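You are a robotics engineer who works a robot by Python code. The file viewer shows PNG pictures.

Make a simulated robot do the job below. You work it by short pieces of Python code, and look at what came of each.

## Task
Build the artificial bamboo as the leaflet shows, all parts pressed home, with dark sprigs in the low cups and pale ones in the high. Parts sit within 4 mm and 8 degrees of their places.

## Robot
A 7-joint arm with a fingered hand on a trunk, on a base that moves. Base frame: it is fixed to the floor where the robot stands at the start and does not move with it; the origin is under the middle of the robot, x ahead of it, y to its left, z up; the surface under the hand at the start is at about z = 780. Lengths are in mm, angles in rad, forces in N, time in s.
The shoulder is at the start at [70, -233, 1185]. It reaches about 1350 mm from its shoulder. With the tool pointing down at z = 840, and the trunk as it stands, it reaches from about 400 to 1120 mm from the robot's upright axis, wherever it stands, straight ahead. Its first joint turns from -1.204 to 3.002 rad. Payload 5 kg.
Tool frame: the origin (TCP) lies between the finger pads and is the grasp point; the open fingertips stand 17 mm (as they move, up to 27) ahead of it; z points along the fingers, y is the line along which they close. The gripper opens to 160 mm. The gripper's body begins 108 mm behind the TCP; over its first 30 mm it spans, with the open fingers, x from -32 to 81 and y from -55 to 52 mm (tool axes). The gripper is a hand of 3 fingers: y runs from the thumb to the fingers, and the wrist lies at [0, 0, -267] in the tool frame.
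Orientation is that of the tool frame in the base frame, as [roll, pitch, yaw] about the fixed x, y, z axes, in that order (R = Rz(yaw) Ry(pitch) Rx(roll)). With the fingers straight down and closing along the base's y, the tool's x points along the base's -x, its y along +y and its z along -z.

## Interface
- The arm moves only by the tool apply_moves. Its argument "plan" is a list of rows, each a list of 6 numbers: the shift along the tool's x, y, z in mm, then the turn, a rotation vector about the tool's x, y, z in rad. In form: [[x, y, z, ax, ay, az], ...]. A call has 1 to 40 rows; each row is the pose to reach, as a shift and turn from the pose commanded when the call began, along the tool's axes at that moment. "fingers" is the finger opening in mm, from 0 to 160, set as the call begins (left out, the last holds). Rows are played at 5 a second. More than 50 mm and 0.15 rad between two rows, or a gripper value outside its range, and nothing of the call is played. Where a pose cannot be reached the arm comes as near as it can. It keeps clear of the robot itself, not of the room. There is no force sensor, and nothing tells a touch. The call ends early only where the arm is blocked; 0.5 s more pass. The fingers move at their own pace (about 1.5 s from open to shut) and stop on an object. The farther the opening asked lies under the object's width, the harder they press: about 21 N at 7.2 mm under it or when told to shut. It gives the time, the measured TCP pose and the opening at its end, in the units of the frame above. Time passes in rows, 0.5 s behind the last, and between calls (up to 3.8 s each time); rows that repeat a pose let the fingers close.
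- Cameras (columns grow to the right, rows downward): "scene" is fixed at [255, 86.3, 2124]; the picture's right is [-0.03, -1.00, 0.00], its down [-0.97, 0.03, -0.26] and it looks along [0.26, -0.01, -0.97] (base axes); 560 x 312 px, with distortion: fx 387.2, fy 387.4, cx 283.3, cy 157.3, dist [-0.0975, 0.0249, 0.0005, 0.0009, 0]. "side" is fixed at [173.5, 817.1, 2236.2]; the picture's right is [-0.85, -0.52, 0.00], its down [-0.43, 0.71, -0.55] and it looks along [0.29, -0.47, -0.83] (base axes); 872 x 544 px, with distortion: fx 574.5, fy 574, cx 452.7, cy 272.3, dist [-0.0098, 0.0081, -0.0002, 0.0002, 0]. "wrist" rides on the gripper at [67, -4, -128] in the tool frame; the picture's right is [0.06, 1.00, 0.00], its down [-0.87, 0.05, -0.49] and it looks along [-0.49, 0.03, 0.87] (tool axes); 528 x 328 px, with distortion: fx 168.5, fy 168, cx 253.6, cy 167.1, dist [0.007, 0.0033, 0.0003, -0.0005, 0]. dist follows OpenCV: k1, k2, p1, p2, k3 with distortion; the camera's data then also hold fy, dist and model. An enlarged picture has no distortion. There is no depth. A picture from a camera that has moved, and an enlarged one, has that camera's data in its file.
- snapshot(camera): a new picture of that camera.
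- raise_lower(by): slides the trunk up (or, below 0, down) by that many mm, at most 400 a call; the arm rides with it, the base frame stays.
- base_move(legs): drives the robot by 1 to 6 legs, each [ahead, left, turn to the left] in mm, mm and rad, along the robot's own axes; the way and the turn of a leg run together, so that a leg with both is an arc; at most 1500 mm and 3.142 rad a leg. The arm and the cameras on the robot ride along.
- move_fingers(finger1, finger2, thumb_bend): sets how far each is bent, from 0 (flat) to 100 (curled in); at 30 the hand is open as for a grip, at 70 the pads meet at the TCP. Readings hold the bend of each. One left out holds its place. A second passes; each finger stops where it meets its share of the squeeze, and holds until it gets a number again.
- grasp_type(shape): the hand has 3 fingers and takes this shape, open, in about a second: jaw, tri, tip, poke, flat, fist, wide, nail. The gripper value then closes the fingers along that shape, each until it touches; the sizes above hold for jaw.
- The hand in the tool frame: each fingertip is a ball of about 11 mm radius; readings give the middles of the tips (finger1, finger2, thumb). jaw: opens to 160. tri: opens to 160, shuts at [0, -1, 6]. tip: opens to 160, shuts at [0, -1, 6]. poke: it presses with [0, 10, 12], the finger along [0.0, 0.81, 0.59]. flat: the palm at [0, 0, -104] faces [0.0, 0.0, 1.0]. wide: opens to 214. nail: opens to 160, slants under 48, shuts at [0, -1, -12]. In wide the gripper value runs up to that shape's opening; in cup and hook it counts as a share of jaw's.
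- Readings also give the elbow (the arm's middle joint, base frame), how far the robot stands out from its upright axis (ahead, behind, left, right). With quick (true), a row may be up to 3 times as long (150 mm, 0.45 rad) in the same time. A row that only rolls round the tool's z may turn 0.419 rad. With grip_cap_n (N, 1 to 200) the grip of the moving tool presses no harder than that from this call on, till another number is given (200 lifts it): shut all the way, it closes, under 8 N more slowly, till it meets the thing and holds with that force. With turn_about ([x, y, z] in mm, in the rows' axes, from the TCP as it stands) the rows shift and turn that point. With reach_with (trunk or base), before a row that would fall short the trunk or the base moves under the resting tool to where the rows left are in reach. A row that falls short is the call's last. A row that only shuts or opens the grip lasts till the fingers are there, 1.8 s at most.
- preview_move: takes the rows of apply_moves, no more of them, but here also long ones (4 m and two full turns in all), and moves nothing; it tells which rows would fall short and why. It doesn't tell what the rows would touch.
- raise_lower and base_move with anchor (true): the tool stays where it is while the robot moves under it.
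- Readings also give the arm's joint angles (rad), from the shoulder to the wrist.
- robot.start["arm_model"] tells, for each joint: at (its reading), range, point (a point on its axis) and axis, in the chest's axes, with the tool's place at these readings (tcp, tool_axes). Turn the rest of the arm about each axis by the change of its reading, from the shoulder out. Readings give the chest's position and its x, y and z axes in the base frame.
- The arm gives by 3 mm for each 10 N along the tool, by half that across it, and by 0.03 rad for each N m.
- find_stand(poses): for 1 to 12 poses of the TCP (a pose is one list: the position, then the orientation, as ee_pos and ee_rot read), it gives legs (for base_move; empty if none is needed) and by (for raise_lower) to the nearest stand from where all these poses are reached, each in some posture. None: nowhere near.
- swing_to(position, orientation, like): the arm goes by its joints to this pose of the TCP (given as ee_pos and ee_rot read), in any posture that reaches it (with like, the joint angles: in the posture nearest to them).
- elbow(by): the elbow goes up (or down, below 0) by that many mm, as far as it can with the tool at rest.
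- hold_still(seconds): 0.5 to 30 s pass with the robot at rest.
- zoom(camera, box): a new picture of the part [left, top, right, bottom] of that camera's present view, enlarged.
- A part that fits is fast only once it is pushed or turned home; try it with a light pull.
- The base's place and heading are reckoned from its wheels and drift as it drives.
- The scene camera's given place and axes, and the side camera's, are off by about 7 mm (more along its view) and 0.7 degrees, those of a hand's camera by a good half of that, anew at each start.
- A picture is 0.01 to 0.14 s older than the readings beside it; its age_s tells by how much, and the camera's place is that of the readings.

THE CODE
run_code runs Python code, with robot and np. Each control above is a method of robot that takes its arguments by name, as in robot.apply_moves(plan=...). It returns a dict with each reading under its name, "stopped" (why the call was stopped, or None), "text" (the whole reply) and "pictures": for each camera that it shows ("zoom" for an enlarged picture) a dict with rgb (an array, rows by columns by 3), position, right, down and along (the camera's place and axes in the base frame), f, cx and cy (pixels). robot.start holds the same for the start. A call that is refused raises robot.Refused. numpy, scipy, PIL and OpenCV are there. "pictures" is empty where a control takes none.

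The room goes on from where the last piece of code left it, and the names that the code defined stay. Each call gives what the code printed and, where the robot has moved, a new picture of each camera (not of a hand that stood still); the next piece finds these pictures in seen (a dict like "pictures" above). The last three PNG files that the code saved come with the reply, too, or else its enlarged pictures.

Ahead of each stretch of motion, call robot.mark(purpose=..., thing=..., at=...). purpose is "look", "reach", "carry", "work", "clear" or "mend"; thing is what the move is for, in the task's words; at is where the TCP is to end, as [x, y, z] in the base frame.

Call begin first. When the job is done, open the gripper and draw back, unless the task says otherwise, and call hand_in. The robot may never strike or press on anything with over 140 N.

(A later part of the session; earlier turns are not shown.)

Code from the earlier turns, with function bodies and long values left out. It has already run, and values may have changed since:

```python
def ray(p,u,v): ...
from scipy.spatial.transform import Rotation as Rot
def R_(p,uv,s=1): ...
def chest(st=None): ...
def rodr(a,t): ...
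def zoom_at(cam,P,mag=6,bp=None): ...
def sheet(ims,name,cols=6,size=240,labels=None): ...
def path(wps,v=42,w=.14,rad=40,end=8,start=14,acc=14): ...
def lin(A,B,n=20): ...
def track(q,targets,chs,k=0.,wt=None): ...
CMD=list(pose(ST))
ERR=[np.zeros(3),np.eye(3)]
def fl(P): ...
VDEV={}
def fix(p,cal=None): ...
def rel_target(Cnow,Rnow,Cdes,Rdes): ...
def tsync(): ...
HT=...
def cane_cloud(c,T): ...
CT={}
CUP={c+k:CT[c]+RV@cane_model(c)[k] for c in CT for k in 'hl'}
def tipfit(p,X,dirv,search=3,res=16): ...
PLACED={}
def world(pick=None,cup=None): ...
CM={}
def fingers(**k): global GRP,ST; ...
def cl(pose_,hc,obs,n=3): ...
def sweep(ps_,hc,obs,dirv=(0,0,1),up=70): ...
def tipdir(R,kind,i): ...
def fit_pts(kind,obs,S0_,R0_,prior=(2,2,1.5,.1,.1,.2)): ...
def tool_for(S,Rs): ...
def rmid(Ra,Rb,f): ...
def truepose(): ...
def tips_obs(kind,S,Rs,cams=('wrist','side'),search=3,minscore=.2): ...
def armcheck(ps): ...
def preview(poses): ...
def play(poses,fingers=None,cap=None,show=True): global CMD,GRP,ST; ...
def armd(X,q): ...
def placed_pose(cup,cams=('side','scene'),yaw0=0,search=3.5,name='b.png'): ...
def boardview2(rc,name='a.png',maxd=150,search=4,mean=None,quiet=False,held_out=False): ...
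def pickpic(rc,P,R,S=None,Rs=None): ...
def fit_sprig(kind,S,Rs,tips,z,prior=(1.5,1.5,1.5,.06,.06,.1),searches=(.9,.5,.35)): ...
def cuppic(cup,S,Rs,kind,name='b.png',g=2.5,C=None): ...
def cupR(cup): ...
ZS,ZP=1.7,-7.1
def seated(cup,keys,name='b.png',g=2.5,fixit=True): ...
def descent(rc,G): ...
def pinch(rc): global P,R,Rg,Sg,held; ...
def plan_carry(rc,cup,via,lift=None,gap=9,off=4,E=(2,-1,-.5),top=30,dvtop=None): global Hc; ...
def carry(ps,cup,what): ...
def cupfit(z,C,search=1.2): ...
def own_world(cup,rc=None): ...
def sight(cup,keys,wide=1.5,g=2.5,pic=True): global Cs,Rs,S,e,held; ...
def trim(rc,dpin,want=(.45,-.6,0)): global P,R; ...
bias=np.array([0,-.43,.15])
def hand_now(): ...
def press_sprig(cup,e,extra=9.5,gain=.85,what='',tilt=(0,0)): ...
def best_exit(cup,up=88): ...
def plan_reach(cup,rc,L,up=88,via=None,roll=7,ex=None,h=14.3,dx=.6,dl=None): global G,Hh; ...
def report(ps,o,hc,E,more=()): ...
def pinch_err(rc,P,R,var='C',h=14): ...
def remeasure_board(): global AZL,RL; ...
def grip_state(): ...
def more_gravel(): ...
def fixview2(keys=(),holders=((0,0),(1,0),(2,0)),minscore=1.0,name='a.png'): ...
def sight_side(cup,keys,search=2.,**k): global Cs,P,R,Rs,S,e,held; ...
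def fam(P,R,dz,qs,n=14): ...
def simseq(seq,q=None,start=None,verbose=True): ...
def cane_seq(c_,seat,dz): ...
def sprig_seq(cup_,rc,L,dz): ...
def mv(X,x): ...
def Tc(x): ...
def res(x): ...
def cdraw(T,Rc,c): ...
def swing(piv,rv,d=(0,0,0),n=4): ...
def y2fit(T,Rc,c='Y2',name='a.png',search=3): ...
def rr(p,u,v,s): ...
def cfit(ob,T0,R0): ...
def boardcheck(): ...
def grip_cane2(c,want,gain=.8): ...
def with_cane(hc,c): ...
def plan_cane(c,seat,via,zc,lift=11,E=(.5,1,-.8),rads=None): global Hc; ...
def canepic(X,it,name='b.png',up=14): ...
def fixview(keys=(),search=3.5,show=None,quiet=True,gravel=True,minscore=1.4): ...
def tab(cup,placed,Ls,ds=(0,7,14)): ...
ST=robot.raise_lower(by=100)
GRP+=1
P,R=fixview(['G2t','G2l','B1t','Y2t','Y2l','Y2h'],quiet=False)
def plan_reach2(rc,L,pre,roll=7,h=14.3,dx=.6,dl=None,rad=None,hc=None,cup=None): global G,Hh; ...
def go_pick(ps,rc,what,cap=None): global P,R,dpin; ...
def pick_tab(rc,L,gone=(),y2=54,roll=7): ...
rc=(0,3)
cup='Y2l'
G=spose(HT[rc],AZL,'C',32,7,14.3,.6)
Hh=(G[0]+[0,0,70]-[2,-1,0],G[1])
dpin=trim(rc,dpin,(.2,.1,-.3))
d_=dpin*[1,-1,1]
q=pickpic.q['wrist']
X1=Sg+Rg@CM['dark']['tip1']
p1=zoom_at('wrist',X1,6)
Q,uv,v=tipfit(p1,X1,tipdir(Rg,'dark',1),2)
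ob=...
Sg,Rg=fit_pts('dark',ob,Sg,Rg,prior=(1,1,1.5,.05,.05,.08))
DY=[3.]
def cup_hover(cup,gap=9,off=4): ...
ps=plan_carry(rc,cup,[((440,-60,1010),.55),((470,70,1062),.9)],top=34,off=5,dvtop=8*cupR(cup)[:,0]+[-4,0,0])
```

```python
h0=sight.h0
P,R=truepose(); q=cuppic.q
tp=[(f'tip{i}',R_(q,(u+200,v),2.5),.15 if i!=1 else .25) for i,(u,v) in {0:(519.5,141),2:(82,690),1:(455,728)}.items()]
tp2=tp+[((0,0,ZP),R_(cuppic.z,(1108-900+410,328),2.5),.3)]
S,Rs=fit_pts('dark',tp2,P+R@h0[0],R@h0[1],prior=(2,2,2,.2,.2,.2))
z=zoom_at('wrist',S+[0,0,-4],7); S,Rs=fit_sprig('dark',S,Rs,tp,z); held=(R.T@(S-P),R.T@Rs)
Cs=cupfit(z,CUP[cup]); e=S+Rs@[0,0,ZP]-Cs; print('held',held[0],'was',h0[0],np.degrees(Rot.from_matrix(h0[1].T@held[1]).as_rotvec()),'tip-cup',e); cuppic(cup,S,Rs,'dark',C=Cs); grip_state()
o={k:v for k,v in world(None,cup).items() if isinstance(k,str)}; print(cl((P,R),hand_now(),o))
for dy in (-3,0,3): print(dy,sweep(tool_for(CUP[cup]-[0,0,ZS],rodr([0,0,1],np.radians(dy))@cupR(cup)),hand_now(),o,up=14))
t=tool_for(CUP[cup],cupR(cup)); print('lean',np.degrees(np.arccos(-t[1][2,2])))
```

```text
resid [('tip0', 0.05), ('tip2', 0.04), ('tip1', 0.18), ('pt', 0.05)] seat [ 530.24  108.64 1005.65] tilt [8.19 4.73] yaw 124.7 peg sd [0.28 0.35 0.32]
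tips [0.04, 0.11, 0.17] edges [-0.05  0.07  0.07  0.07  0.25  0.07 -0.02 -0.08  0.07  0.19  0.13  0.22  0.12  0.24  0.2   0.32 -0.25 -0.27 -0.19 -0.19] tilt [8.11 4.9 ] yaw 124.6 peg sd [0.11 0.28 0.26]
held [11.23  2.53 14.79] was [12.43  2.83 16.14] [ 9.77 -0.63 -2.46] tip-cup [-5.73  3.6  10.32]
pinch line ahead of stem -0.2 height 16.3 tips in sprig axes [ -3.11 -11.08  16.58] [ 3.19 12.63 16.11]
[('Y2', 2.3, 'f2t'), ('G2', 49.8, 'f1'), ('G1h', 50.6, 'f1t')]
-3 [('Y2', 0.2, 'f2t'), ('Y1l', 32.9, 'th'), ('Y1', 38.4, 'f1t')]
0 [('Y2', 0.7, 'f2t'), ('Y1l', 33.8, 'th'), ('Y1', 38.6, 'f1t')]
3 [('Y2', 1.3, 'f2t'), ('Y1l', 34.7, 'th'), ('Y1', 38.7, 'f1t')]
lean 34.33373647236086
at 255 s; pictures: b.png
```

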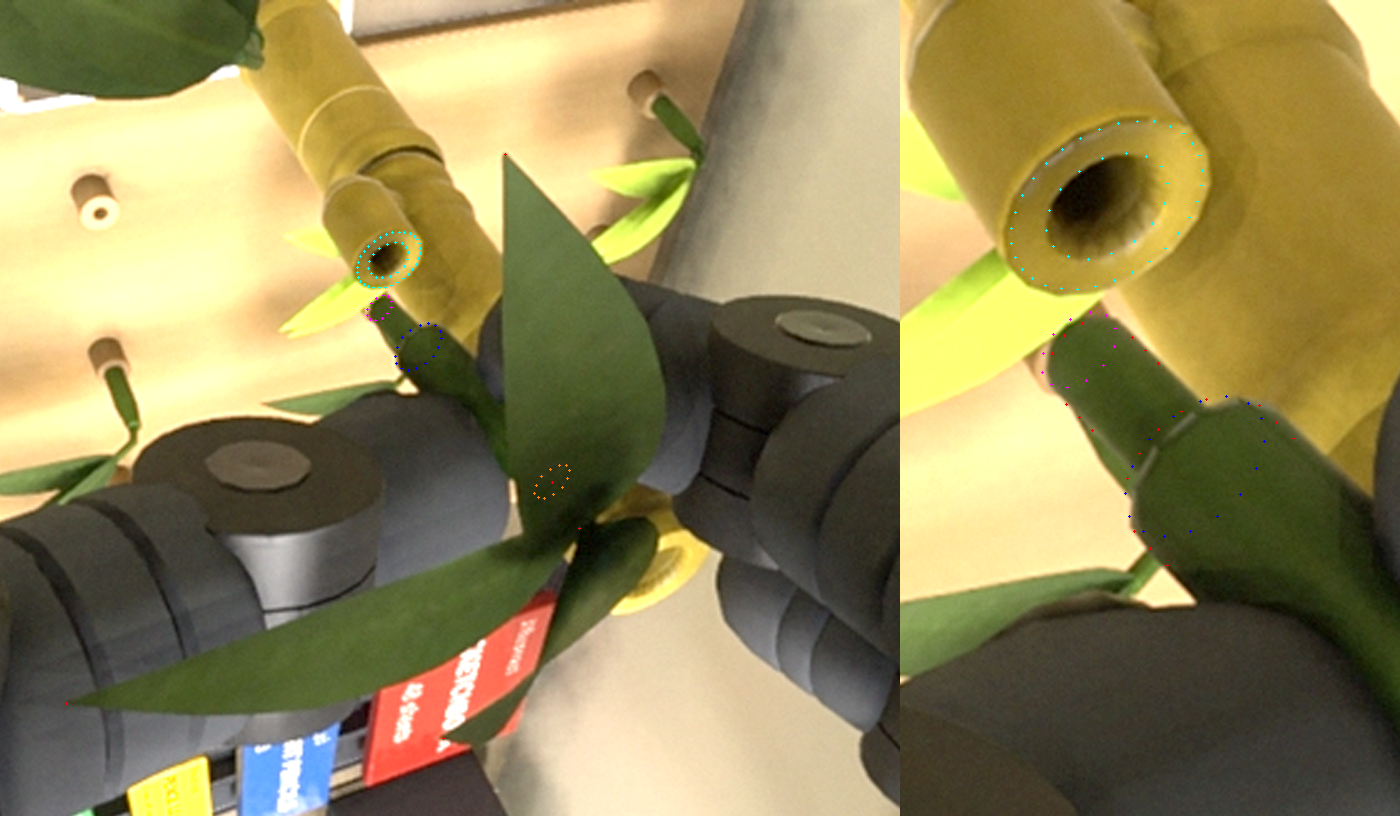

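```python
F=cupR(cup); Qc,rcn=cane_cloud('Y2',CT['Y2']); hc=hand_now()
print('cane top',F.T@(CT['Y2']-CUP[cup]),'high cup',F.T@(CUP['Y2h']-CUP[cup]))
for dy,tl in ((3,0),(3,2),(5,2)):
  for dz in (10.6,5,0,-4):
    Rd=rodr([0,0,1],np.radians(dy))@F@rodr([1,0,0],np.radians(tl)); Pt,Rt=tool_for(CUP[cup]-[0,0,ZS-dz],Rd); X=Pt+hc[0]@Rt.T
    Dd=np.linalg.norm(X[:,None]-Qc[None],axis=2)-hc[1][:,None]-rcn[None]; i,j=np.unravel_index(Dd.argmin(),Dd.shape)
    print(dy,tl,dz,'f2 tip',F.T@(X[15]-CUP[cup]),'closest',hc[2][i],round(Dd.min(),1),F.T@(Qc[j]-CUP[cup]))
print(F.T@Rs[:,2])
```

```text
cane top [-24.22  -0.01  47.37] high cup [-48.56  -0.35  24.16]
3 0 10.6 f2 tip [-42.11  -9.48  48.  ] closest f2t 2.5 [-28.49  -5.43  45.37]
3 0 5 f2 tip [-42.11  -9.48  42.4 ] closest f2t 1.6 [-24.22  -0.01  39.37]
3 0 0 f2 tip [-42.11  -9.48  37.4 ] closest f2t 1.3 [-24.22  -0.01  39.37]
3 0 -4 f2 tip [-42.11  -9.48  33.4 ] closest f2 0.2 [-28.49  -5.43  45.37]
3 2 10.6 f2 tip [-42.04 -10.84  47.73] closest f2t 2.8 [-28.49  -5.43  45.37]
3 2 5 f2 tip [-42.04 -10.84  42.13] closest f2t 2.1 [-24.22  -0.01  39.37]
3 2 0 f2 tip [-42.04 -10.84  37.13] closest f2t 2.0 [-24.22  -0.01  39.37]
3 2 -4 f2 tip [-42.04 -10.84  33.13] closest f2 0.9 [-28.49  -5.43  45.37]
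5 2 10.6 f2 tip [-41.63 -12.3   47.73] closest f2t 3.0 [-28.49  -5.43  45.37]
5 2 5 f2 tip [-41.63 -12.3   42.13] closest f2t 2.6 [-24.22  -0.01  39.37]
5 2 0 f2 tip [-41.63 -12.3   37.13] closest f2t 2.5 [-24.22  -0.01  39.37]
5 2 -4 f2 tip [-41.63 -12.3   33.13] closest f2 1.4 [-28.49  -5.43  45.37]
[-0.01 -0.17  0.99]
at 255 s; pictures: none, as the robot has not moved
```

```python
def to_cup2(cup,S,Rs,gap=1.8,C=None,dyaw=0,tl=(0,0),dry=False):
    C=CUP[cup] if C is None else C
    Rd=rodr([0,0,1],np.radians(dyaw))@cupR(cup)@Rot.from_rotvec(np.radians([tl[0],tl[1],0])).as_matrix()
    t=rel_target(S,Rs,C+[0,0,gap]-Rd@[0,0,ZP],Rd); d=t[0]-CMD[0]; dr=Rot.from_matrix(t[1]@CMD[1].T).magnitude()
    n=max(2,int(np.ceil(max(abs(d[2])/6,dr/.05)))); L=lin((CMD[0],CMD[1]),t,n)
    L=[(CMD[0]+d*[min(1,1.6*(i+1)/n),min(1,1.6*(i+1)/n),(i+1)/n],r) for i,(p,r) in enumerate(L)]
    P,R=truepose(); o={k:v for k,v in world(None,cup).items() if isinstance(k,str)}; print([cl((p+P-CMD[0],r),hand_now(),o,1)[0] for p,r in L],armcheck(L))
    assert preview(L).startswith('every row')
    if not dry: play(L); print(ST['fingertips'])
to_cup2(cup,S,Rs,2.0,Cs,3.5,(1.5,0))
sight(cup,['Y2t','G2t','G2l'],wide=1.5); grip_state()
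```

```text
[('Y2', 3.1, 'f2t'), ('Y2', 4.3, 'f2t'), ('Y2', 3.3, 'f2t')] ('arm clearance', 146, 0, 'q end', array([ 0.26,  1.94, -1.43,  2.21, -0.13, -0.77,  2.2 ]), 'marg', 0.29)
t 255.6 rows 3 tcp [ 521.8  101.1 1013. ] err [0.28 0.74 0.86] rot err(mrad) [-7.  3. -0.] gap 8.9 q [ 0.26  1.95 -1.42  2.23 -0.14 -0.79  2.2 ] elb [ 272.   40. 1713.]
[[14.9, 19.5, 4.5], [-14.8, 54.0, 6.7], [0.2, 3.8, -2.3]]
view dev [ 0.75 -0.34  1.45] [1.4 2.6 0.8] cost 3.3 gravel 6 all 7 true [ 523.75  100.87 1011.99] true-cmd [ 2.22  0.51 -0.15] [-5.  1.  2.]
cup seen [ 0.05 -0.15  0.  ] (0.77, 0.56, 2) -> [ 0.05 -0.15  0.  ] rw.m 0.27
tips [0.11, 0.06] edges [-0.05  0.07 -0.08  0.07 -0.05  0.07 -0.04 -0.21  0.14 -0.06  0.14 -0.03  0.35  0.28  0.2  -0.16 -0.1  -0.14 -0.08 -0.08] tilt [1.76 2.13] yaw 127.6 peg sd [0.14 0.25 0.24]
held [11.42  2.74 14.18] changed [ 0.19  0.21 -0.61] 0.8 deg; tip-cup [0.72 1.17 3.08]
   side tip0 [ 0.48 -0.86  0.6 ]   side tip1 [ 0.52 -0.54  0.45]
pinch line ahead of stem -0.8 height 16.3 tips in sprig axes [ -3.51 -10.7   16.12] [ 2.   11.17 16.43]
at 256 s; pictures: scene, wrist, side, a.png, b.png
```

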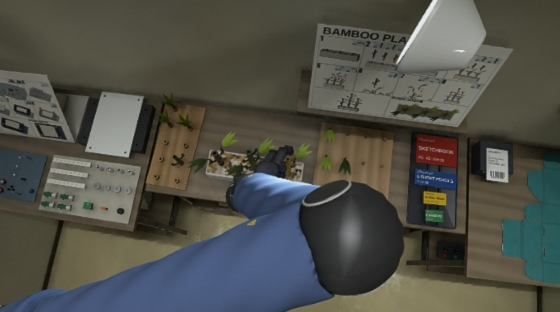

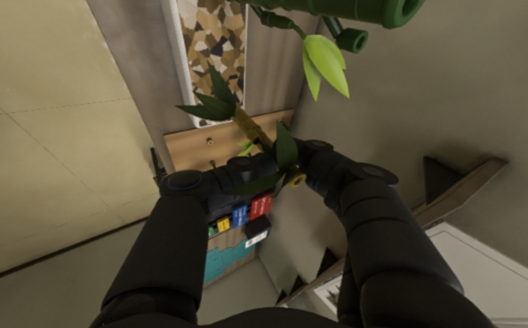

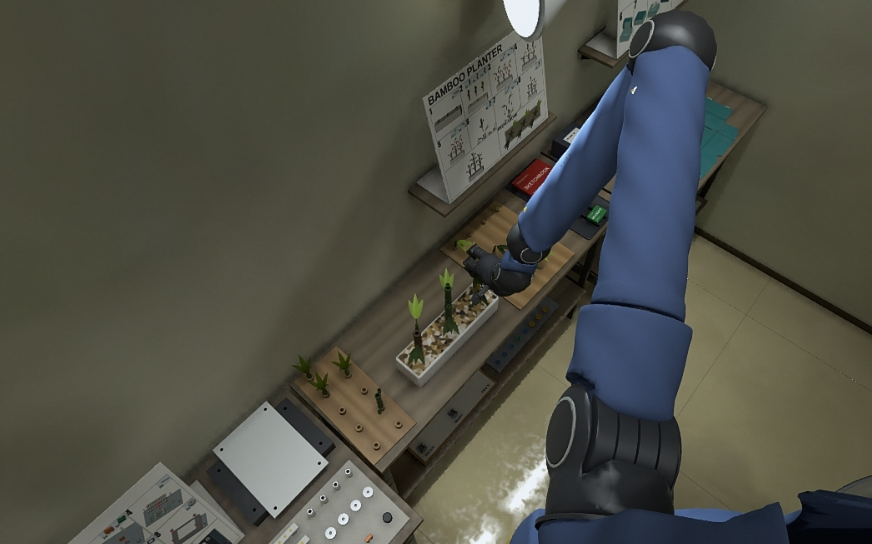

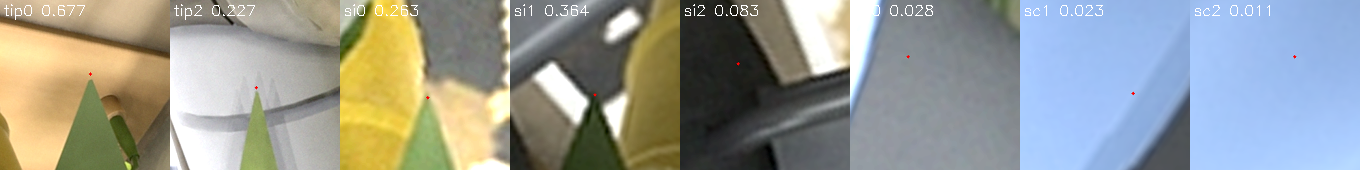

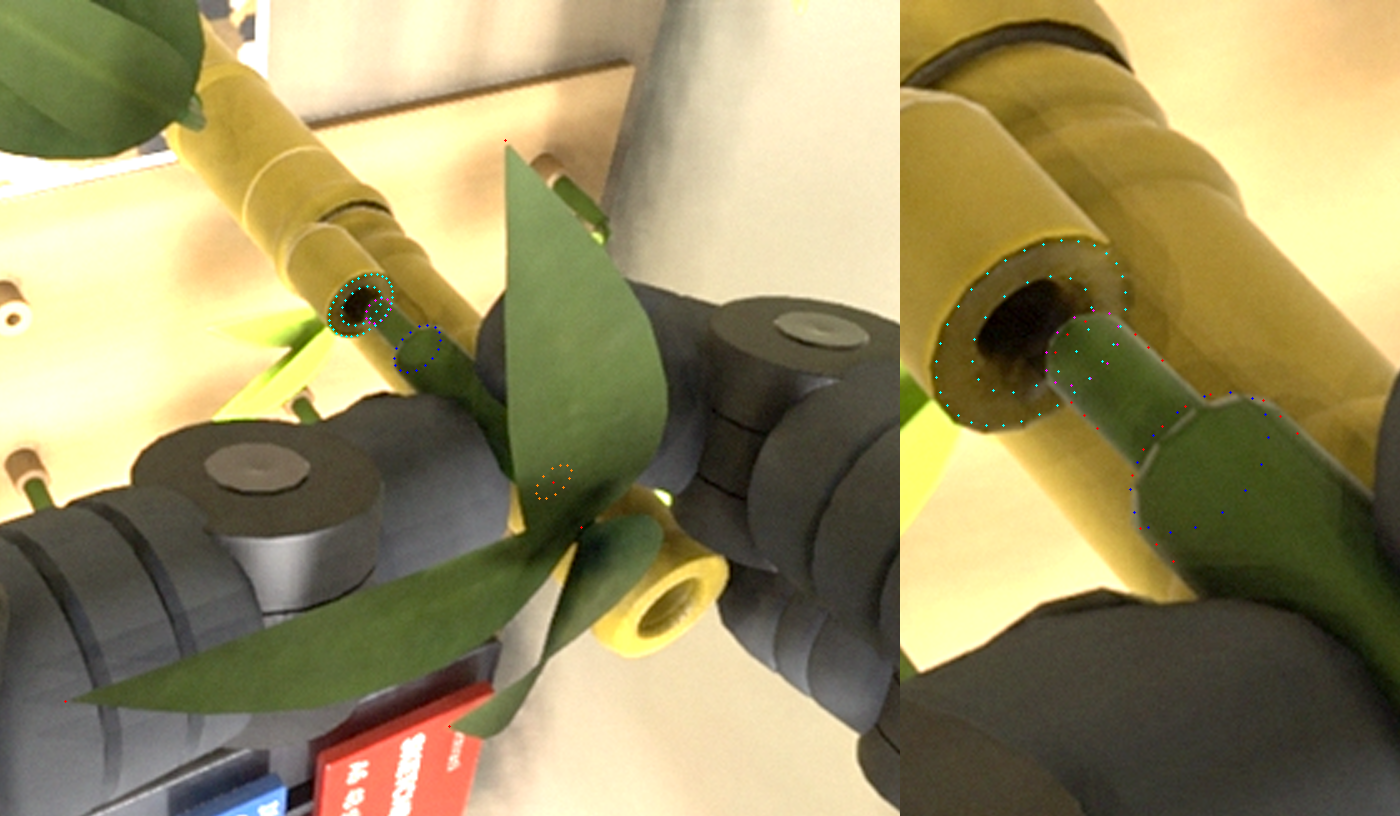

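```python
print(bias)
press_sprig(cup,np.array([.88,.9,2.85]),what='dark sprig',tilt=(1.3,1.6))
S_,R_s=seated(cup,['Y2t','G2t','G2l']); P,R=truepose(); print(cl((P,R),hand_now(),{k:v for k,v in world(None,cup).items() if isinstance(k,str)}))
```

```text
[ 0.   -0.43  0.15]
t 257.3 rows 7 tcp [519.3 100.1 995.8] err [-2.39  2.28  4.81] rot err(mrad) [  1. -13.   4.] gap 8.8 q [ 0.26  1.92 -1.46  2.2  -0.05 -0.79  2.16] elb [ 278.   38. 1698.]
[65.0, 48.0, 79.0] [[15.9, 22.0, 5.4], [-14.8, 54.0, 6.7], [-1.1, 5.6, -3.5]]
view dev [ 0.73 -0.34  1.1 ] [ 1.1  0.5 -0. ] cost 2.8 gravel 6 all 6 true [521.49  98.71 994.72] true-cmd [-0.2   0.89  3.74] [  5. -13.   3.]
resid [('tip0', 0.24), ('tip1', 0.2), ('pt', 0.07)] seat [534.59 104.68 987.  ] tilt [ 0.84 -0.56] yaw 126.5 peg sd [0.23 0.2  0.3 ]
resid [('tip0', 0.3), ('tip2', 0.04), ('tip0', 0.86), ('tip1', 0.43), ('pt', 0.02)] seat [534.67 104.65 985.48] tilt [ 1.94 -0.2 ] yaw 127.3 peg sd [0.21 0.21 0.67]
shoulder over cup -1.5 lean toward leaf -1.2 hand past seat 3.67
[('Y2', -1.1, 'f2'), ('Y1l', 33.2, 'th'), ('Y1', 33.3, 'f1t')]
at 257 s; pictures: scene, wrist, side, a.png, b.png
```

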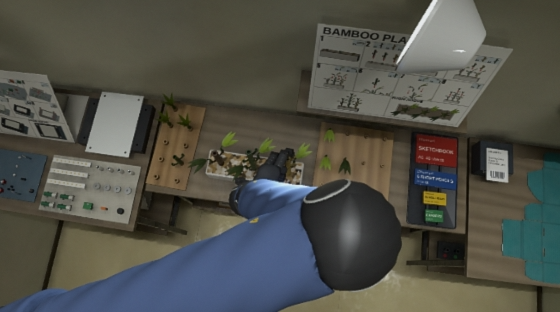

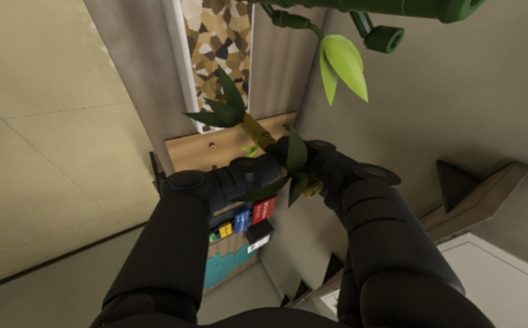

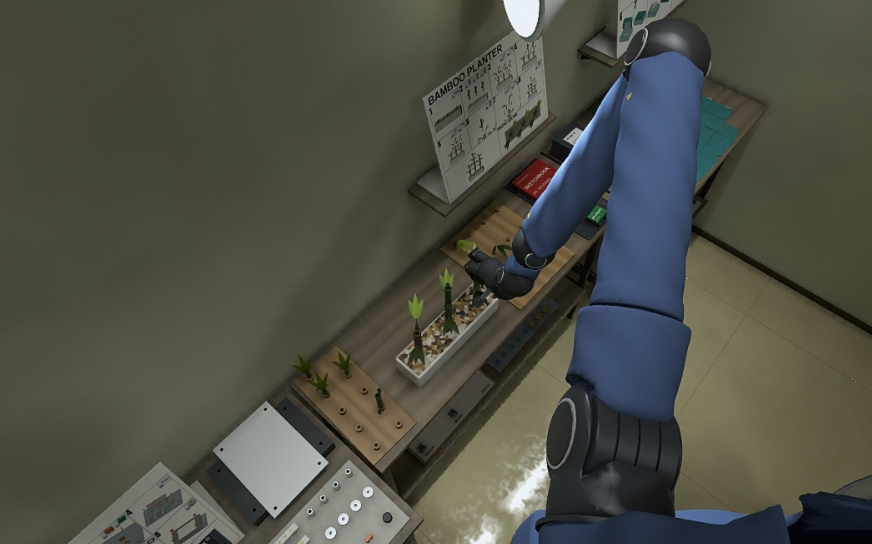

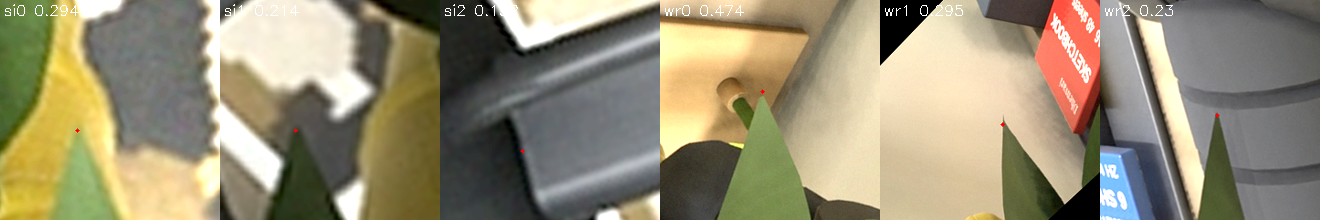

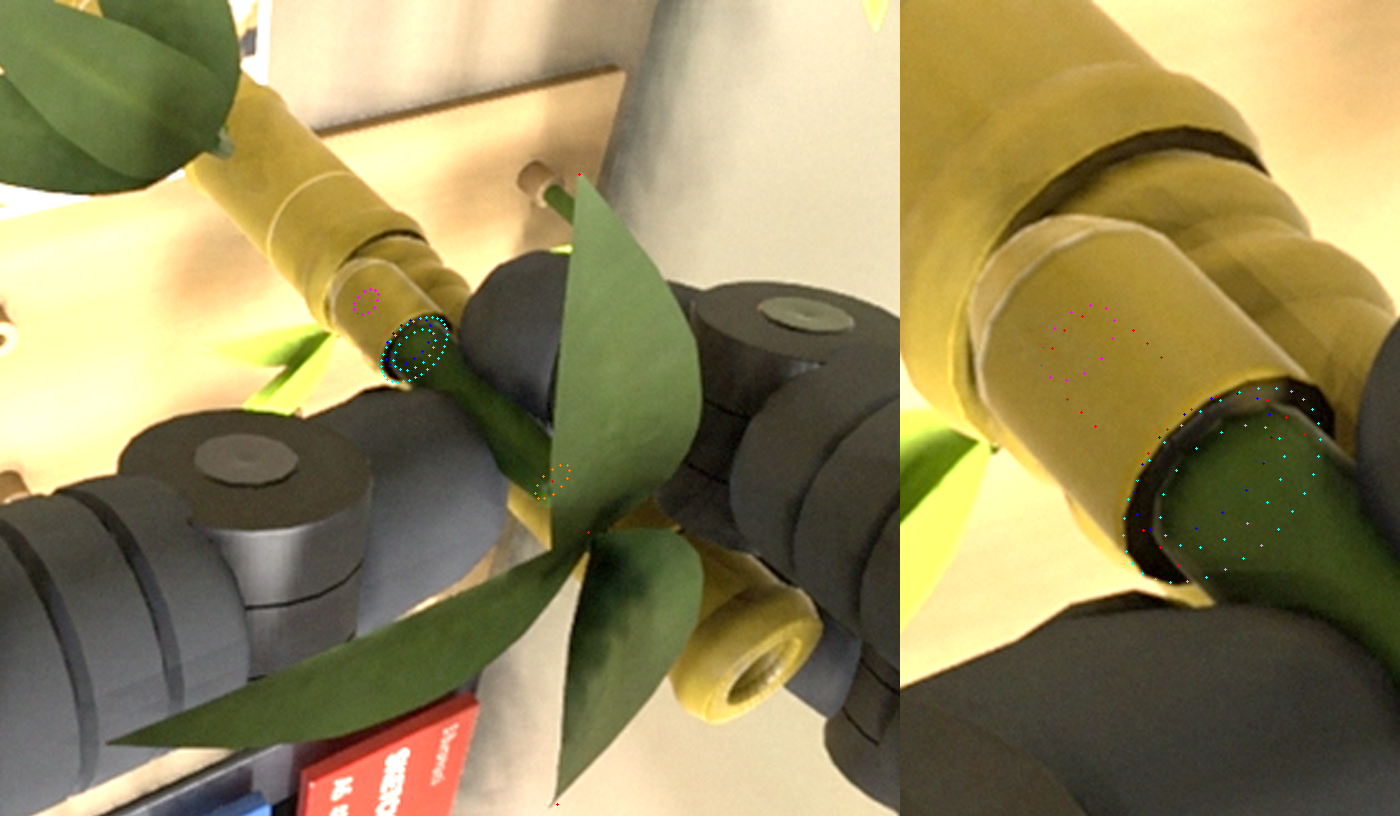

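```python
def let_go2(cup,keys,what,f1=62,th=62):
    robot.mark(purpose='clear',thing=what,at=fl(CMD[0]))
    fingers(finger1=f1,thumb_bend=th); PLACED[cup]=1
    return seated(cup,keys)
S_,R_s=let_go2(cup,['Y2t','G2t','G2l'],'dark sprig')
P,R=truepose(); print(cl((P,R),hand_now(),{k:v for k,v in own_world(cup).items() if isinstance(k,str)}))
```

```text
bend [63.0, 48.0, 63.0] tips [[14.4, 26.0, 5.1], [-15.2, 54.1, 8.4], [0.3, -26.8, 4.8]] gap 39.4
view dev [ 1.36 -0.35  1.35] [0.4 2.2 0.6] cost 4.2 gravel 6 all 7 true [523.51  99.05 992.84] true-cmd [1.82 1.23 1.85] [-2. -5.  7.]
resid [('tip0', 0.28), ('tip2', 0.15), ('tip0', 4.51), ('pt', 0.09)] seat [534.59 104.72 989.41] tilt [1.28 3.05] yaw 127.7 peg sd [0.23 0.23 0.92]
shoulder over cup 2.43 lean toward leaf 1.8 hand past seat 9.62
[('Y2', -0.0, 'f2'), ('Y2l', 10.4, 'f1'), ('Y1l', 15.4, 'tht')]
at 258 s; pictures: scene, wrist, side, a.png, b.png
```

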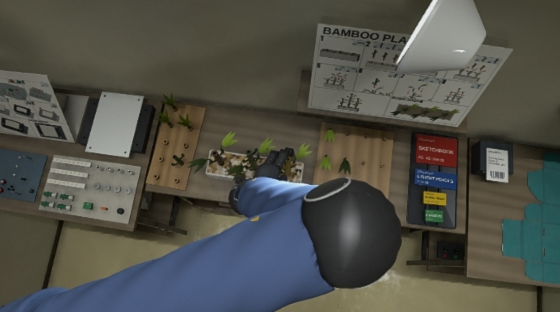

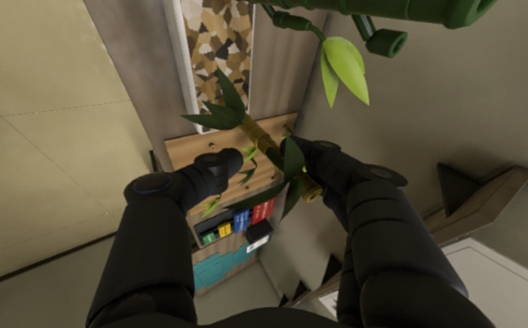

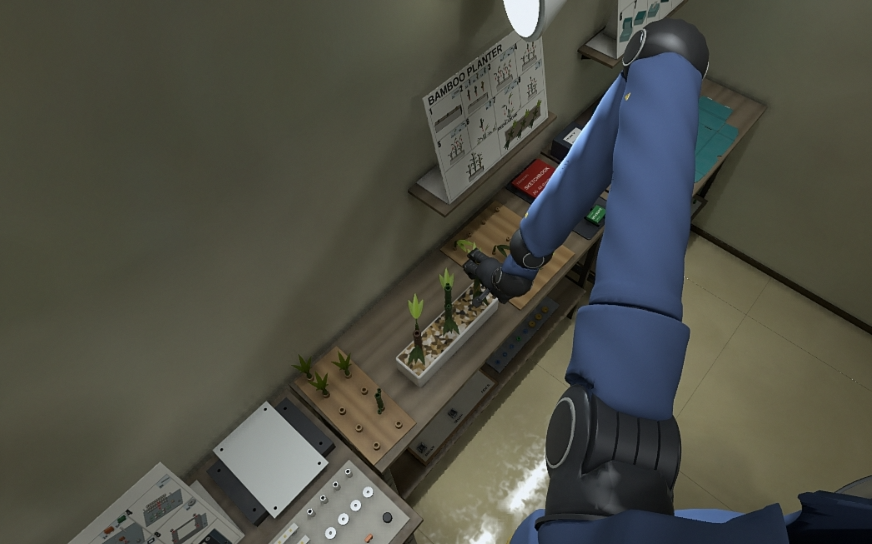

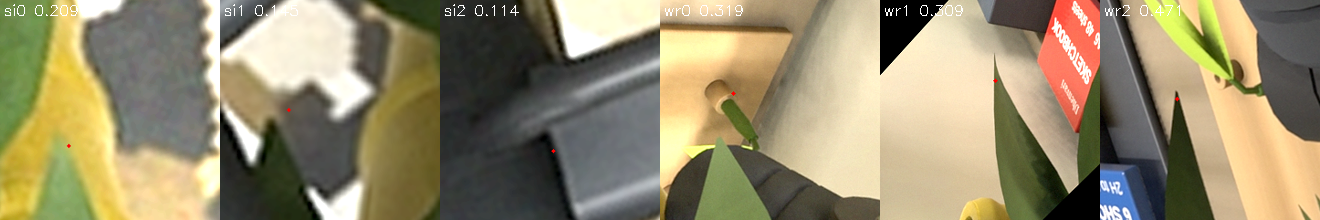

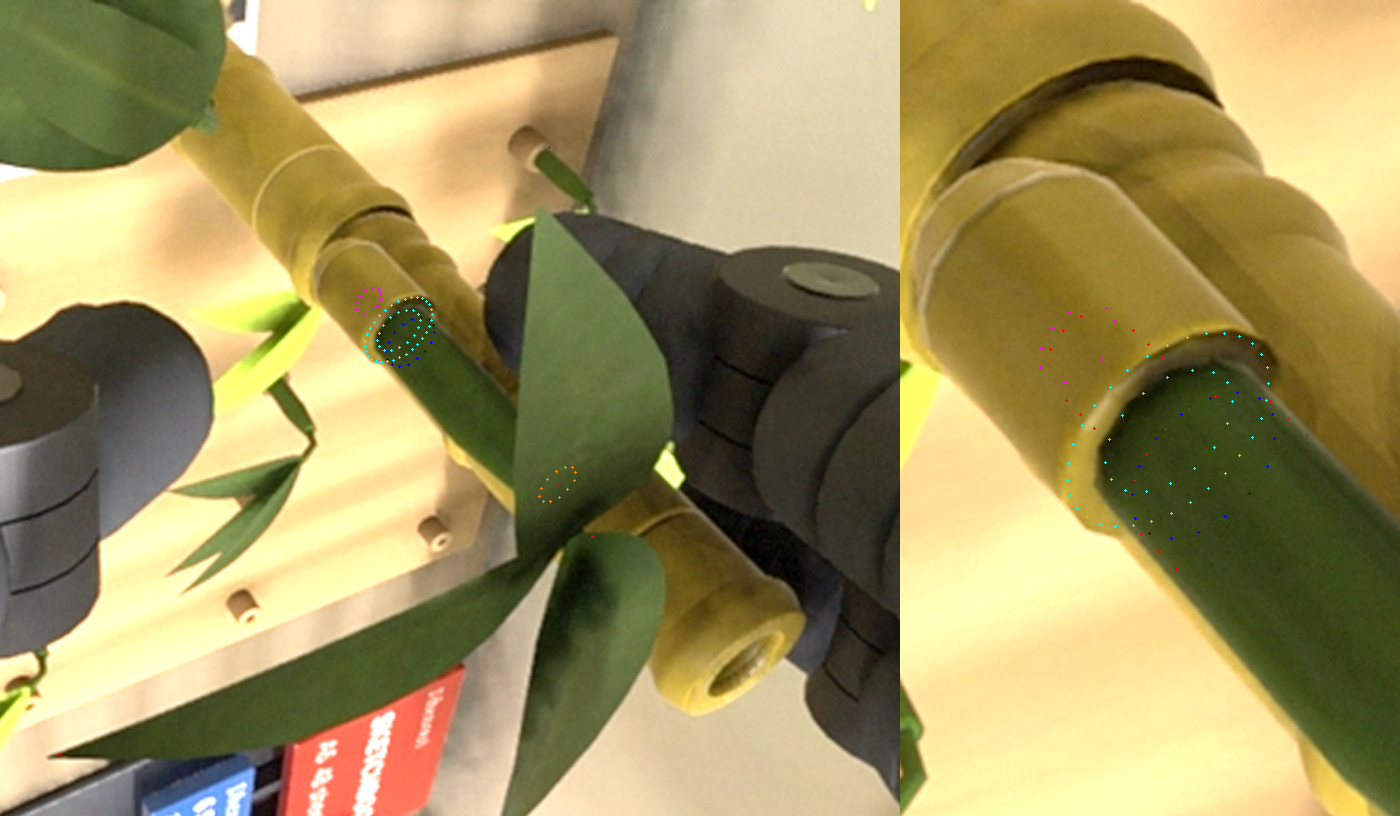

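```python
q=cuppic.q
ob=[('tip0',R_(q,(541.5+200,205),2.5),.2),('tip2',R_(q,(44+200,757),2.5),.2),((0,0,-2),(CUP[cup],np.array([0,0,1.])),.2)]
Sx,Rx=fit_pts('dark',ob,CUP[cup]-[0,0,ZS+.5],cupR(cup),prior=(.5,.5,.5,.1,.1,.2))
so,ims,lb=tips_obs('dark',Sx,Rx,('side','wrist'),2,.12); sheet(ims,'a.png',6,220,lb)
Sx,Rx=fit_pts('dark',ob+so,Sx,Rx,prior=(.5,.5,2,.1,.1,.2)); print('lean to leaf',np.degrees(Rx[:,2]@cupR(cup)[:,0]),Sx-CUP[cup])
rc=(2,0); remeasure_board()
ex=best_exit(cup)
```

```text
resid [('tip0', 0.01), ('tip2', 0.01), ('pt', 0.01)] seat [534.62 104.66 986.47] tilt [-0.07 -0.45] yaw 127.1 peg sd [0.2  0.2  0.41]
resid [('tip0', 0.16), ('tip2', 0.26), ('pt', 0.05), ('tip0', 0.73), ('tip1', 0.45), ('tip0', 0.23), ('tip1', 2.37), ('tip2', 0.9)] seat [534.68 104.62 985.58] tilt [ 0.35 -0.73] yaw 127.4 peg sd [0.21 0.21 0.69]
lean to leaf -0.8011716774291912 [ 0.06 -0.05 -3.1 ]
(1, 1) [1.2 1.8]; (1, 2) [0.8 1.8]; (2, 0) [1.1 1.5]; (2, 1) [1.1 1.4]; (2, 2) [0.7 1.4]; (2, 3) [0.4 1.7]; 
shift [0.93 1.93] deg -0.21 med 0.09
exit (np.float64(6.05), (0, -6, -4, 6), 2.3, 5.8)
at 258 s; pictures: a.png, c.png
```

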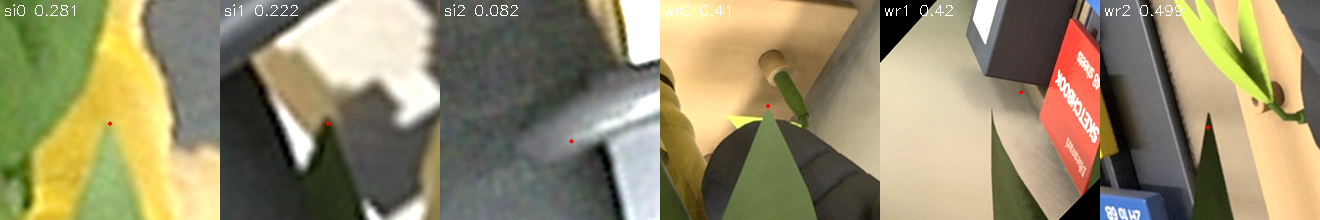

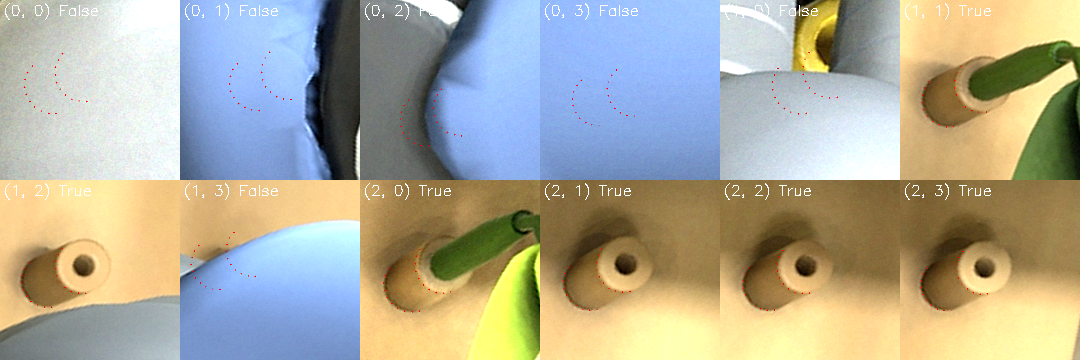

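```python
ps=plan_reach(cup,rc,29,via=[((490,10,1075),.35),((530,-50,960),.8)],ex=ex,up=80)
print(G[0],Hh[0]); print([np.round(p) for p,r in ps])
```

```text
16 rows [('Y1h', (-12.3, 'f1', 10)), ('Y2', (2.5, 'f2', 0)), ('Y2l', (6.8, 'th', 2)), ('Y1l', (16.7, 'tht', 0)), ((2, 0), (18.6, 'tht', 13)), ('shelf', (23.8, 'f2t', 15))]
('arm clearance', 16, 15, 'q end', array([ 0.26,  1.53, -1.46,  1.19,  0.12,  0.2 ,  1.04]), 'marg', 0.26)
every row is in reach
[712.71 -80.04 817.21] [697.27 -75.41 887.26]
[array([ 527.,  101., 1000.]), array([ 526.,   99., 1025.]), array([ 523.,   93., 1062.]), array([ 513.,   67., 1072.]), array([ 502.,   37., 1072.]), array([ 499.,   11., 1058.]), array([ 504.,   -8., 1037.]), array([ 514.,  -25., 1007.]), array([530., -37., 981.]), array([558., -42., 955.]), array([600., -37., 937.]), array([638., -35., 923.]), array([664., -47., 909.]), array([681., -61., 898.]), array([692., -71., 891.]), array([697., -75., 887.])]
at 258 s; pictures: scene, wrist, side
```

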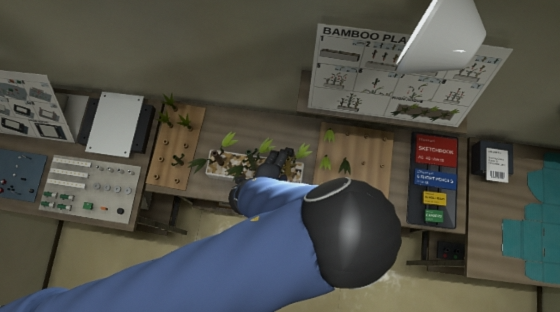

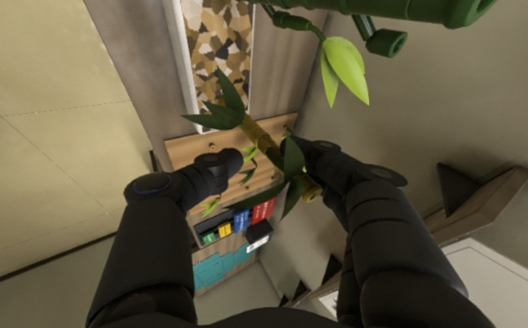

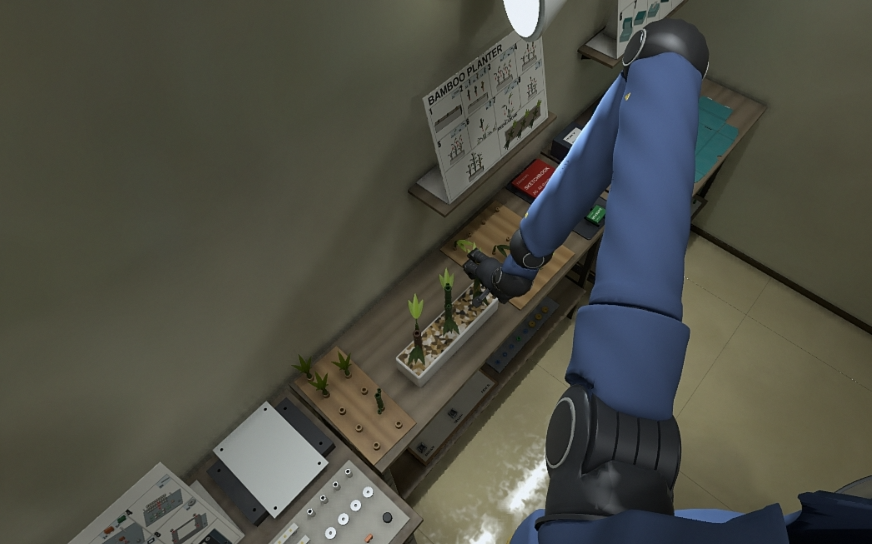

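```python
o=own_world(cup,rc); print('at hover',cl((Hh[0]+ERR[0],Hh[1]),hand_now(),o,4),'at grasp',cl(G,hand_now(),o,4))
C0,R0=CMD[0].copy(),CMD[1].copy()
def mk(pts,rad,R1=None,v=46,start=8,**k):
    R1=Hh[1] if R1 is None else R1
    return path([(np.array(p,float),rmid(CMD[1],R1,f)) for p,f in pts],rad=rad,v=v,start=start,**k)
ps=mk([(C0+ex[0],0),(C0+[0,0,80]+ex[1],0),((495,-20,1078),.4),((545,-110,965),.9),((645,-100,922),1),(Hh[0],1)],[2,20,60,60,35])
report(ps,o,hand_now(),ERR[0],[G]); print(armd(G,track(ST['joint angles'],ps,chest(ST))[-1][0]))
```

```text
at hover [((2, 0), 21.6, 'tht'), ('shelf', 23.8, 'f2t'), ('Y1h', 24.8, 'cam'), ((1, 1), 73.3, 'th')] at grasp [('board', 5.8, 'tht'), ('shelf', 8.4, 'f2t'), ((2, 0), 13.6, 'f1t'), ((1, 0), 37.7, 'cam')]
17 rows [('Y2', (2.4, 'f2', 0)), ('Y2l', (6.8, 'tht', 2)), ('Y1l', (16.5, 'tht', 0)), ((2, 0), (21.6, 'tht', 16)), ('shelf', (23.8, 'f2t', 16)), ('Y1h', (24.8, 'cam', 16))]
('arm clearance', 15, 16, 'q end', array([ 0.27,  1.53, -1.47,  1.19,  0.12,  0.2 ,  1.05]), 'marg', 0.27)
every row is in reach
(20, 17)
at 258 s; pictures: scene, wrist, side
```

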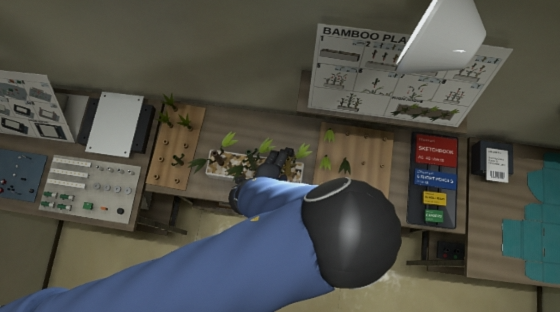

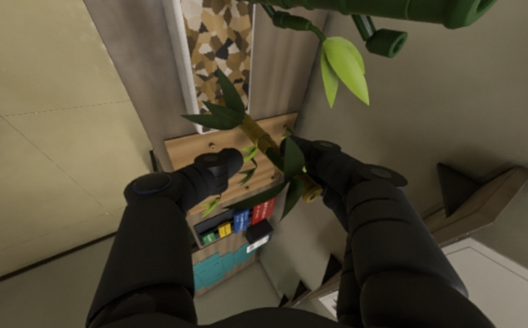

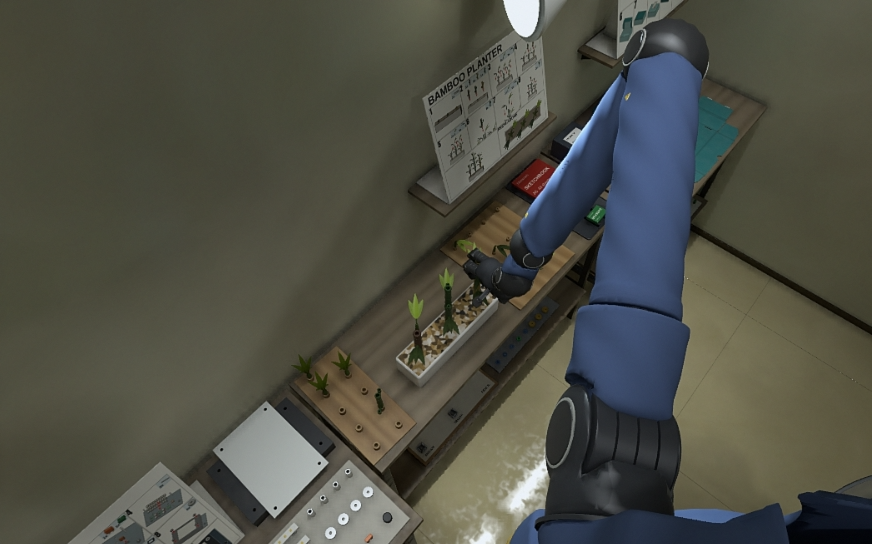

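```python
def go_pick(ps,rc,what,preset=True):
    global P,R,dpin
    robot.mark(purpose='reach',thing=what,at=fl(G[0])); play(ps)
    if preset and ST['fingertips'][2][1]<-22.5: fingers(finger1=63,thumb_bend=66.8)
    print(ST['bend'],ST['fingertips'])
    assert abs(ST['fingertips'][0][1]-25)<5 and abs(ST['fingertips'][1][1]-54)<4 and -24<ST['fingertips'][2][1]<-16
    P,R=boardview2(rc,name='c.png',search=6); tsync()
    assert np.linalg.norm(ERR[0])<8
    ps=descent(rc,G); r=sorted([cl((p+ERR[0],r_),hand_now(),world(rc))[0] for p,r_ in ps],key=lambda x:x[1])[0]; a=armcheck(ps); print(r,a[:2])
    assert r[1]>4 and a[1]>5 and preview(ps).startswith('every row')
    vd=VDEV[GRP].copy(); play(ps); P,R=boardview2(rc,mean=vd,search=3.5); dpin=pinch_err(rc,P,R)
go_pick(ps,rc,'pale sprig'); cup='G2h'; pickpic(rc,P,R)
placed_pose('Y2l',('side','scene'),3,3.5,None);
```

```text
t 262.3 rows 17 tcp [698.5 -74.5 887. ] err [ 1.23  0.91 -0.26] rot err(mrad) [-2. -2.  1.] gap 41.2 q [ 0.26  1.68 -1.49  1.39  0.2   0.12  1.06] elb [ 315.   28. 1570.]
bend [63.0, 48.0, 65.0] tips [[14.8, 23.5, 6.4], [-15.4, 55.1, 6.7], [0.3, -20.0, 4.9]] gap 32.0
[63.0, 48.0, 65.0] [[14.8, 23.5, 6.4], [-15.4, 55.1, 6.7], [0.3, -20.0, 4.9]]
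(2, 0) [0.2 0.7] (0.32, 0.04); (2, 1) [0.2 0.4] (0.61, 0.47); (1, 1) [-0.3  0.8] (0.58, 0.22); (2, 2) [ 0.2 -0.3] (0.79, 0.47); t(2, 0)0 0.4; t(2, 0)1 0.6; t(2, 0)2 0.6; 
view dev [0.47 0.59 2.4 ] [-0.8 -2.9 -2.4] cost 10.7 n 6 true-cmd [ 3.11  0.82 -0.64] [-7.  1.  1.]
('board', 7.9, 'tht') ('arm clearance', 7)
t 264.8 rows 5 tcp [708.9 -78.1 818.6] err [-0.7   2.76  0.75] rot err(mrad) [-4. -1.  4.] gap 31.8 q [ 0.25  1.56 -1.46  1.23  0.14  0.18  1.05] elb [ 335.   39. 1502.]
(2, 0) [0.2 0.1] (0.42, 0.28); (2, 1) [ 0.4 -0.3] (0.58, 0.04); (1, 1) [-0.2  0.3] (0.64, 0.33); t(2, 0)0 0.5; t(2, 0)2 0.6; 
view dev [-0.1   0.39  3.76] [-1.1 -6.  -5.7] cost 5.0 n 4 true-cmd [ 2.5   0.46 -1.24] [-12.   4.   2.]
stem from pinch point: along leaf, toward finger, up [-0.32  0.51  0.34]
resid [('tip0', 0.43), ('tip1', 1.45), ('tip2', 0.66), ('tip0', 0.83), ('tip2', 0.89), ('pt', 0.03)] seat [534.71 104.57 982.92] tilt [ 1.36 -1.34] yaw 127.6 peg sd [0.22 0.22 1.24]
Y2l seat-cup [ 0.09 -0.09 -5.76]
at 265 s; pictures: scene, wrist, side, c.png, a.png, b.png
```

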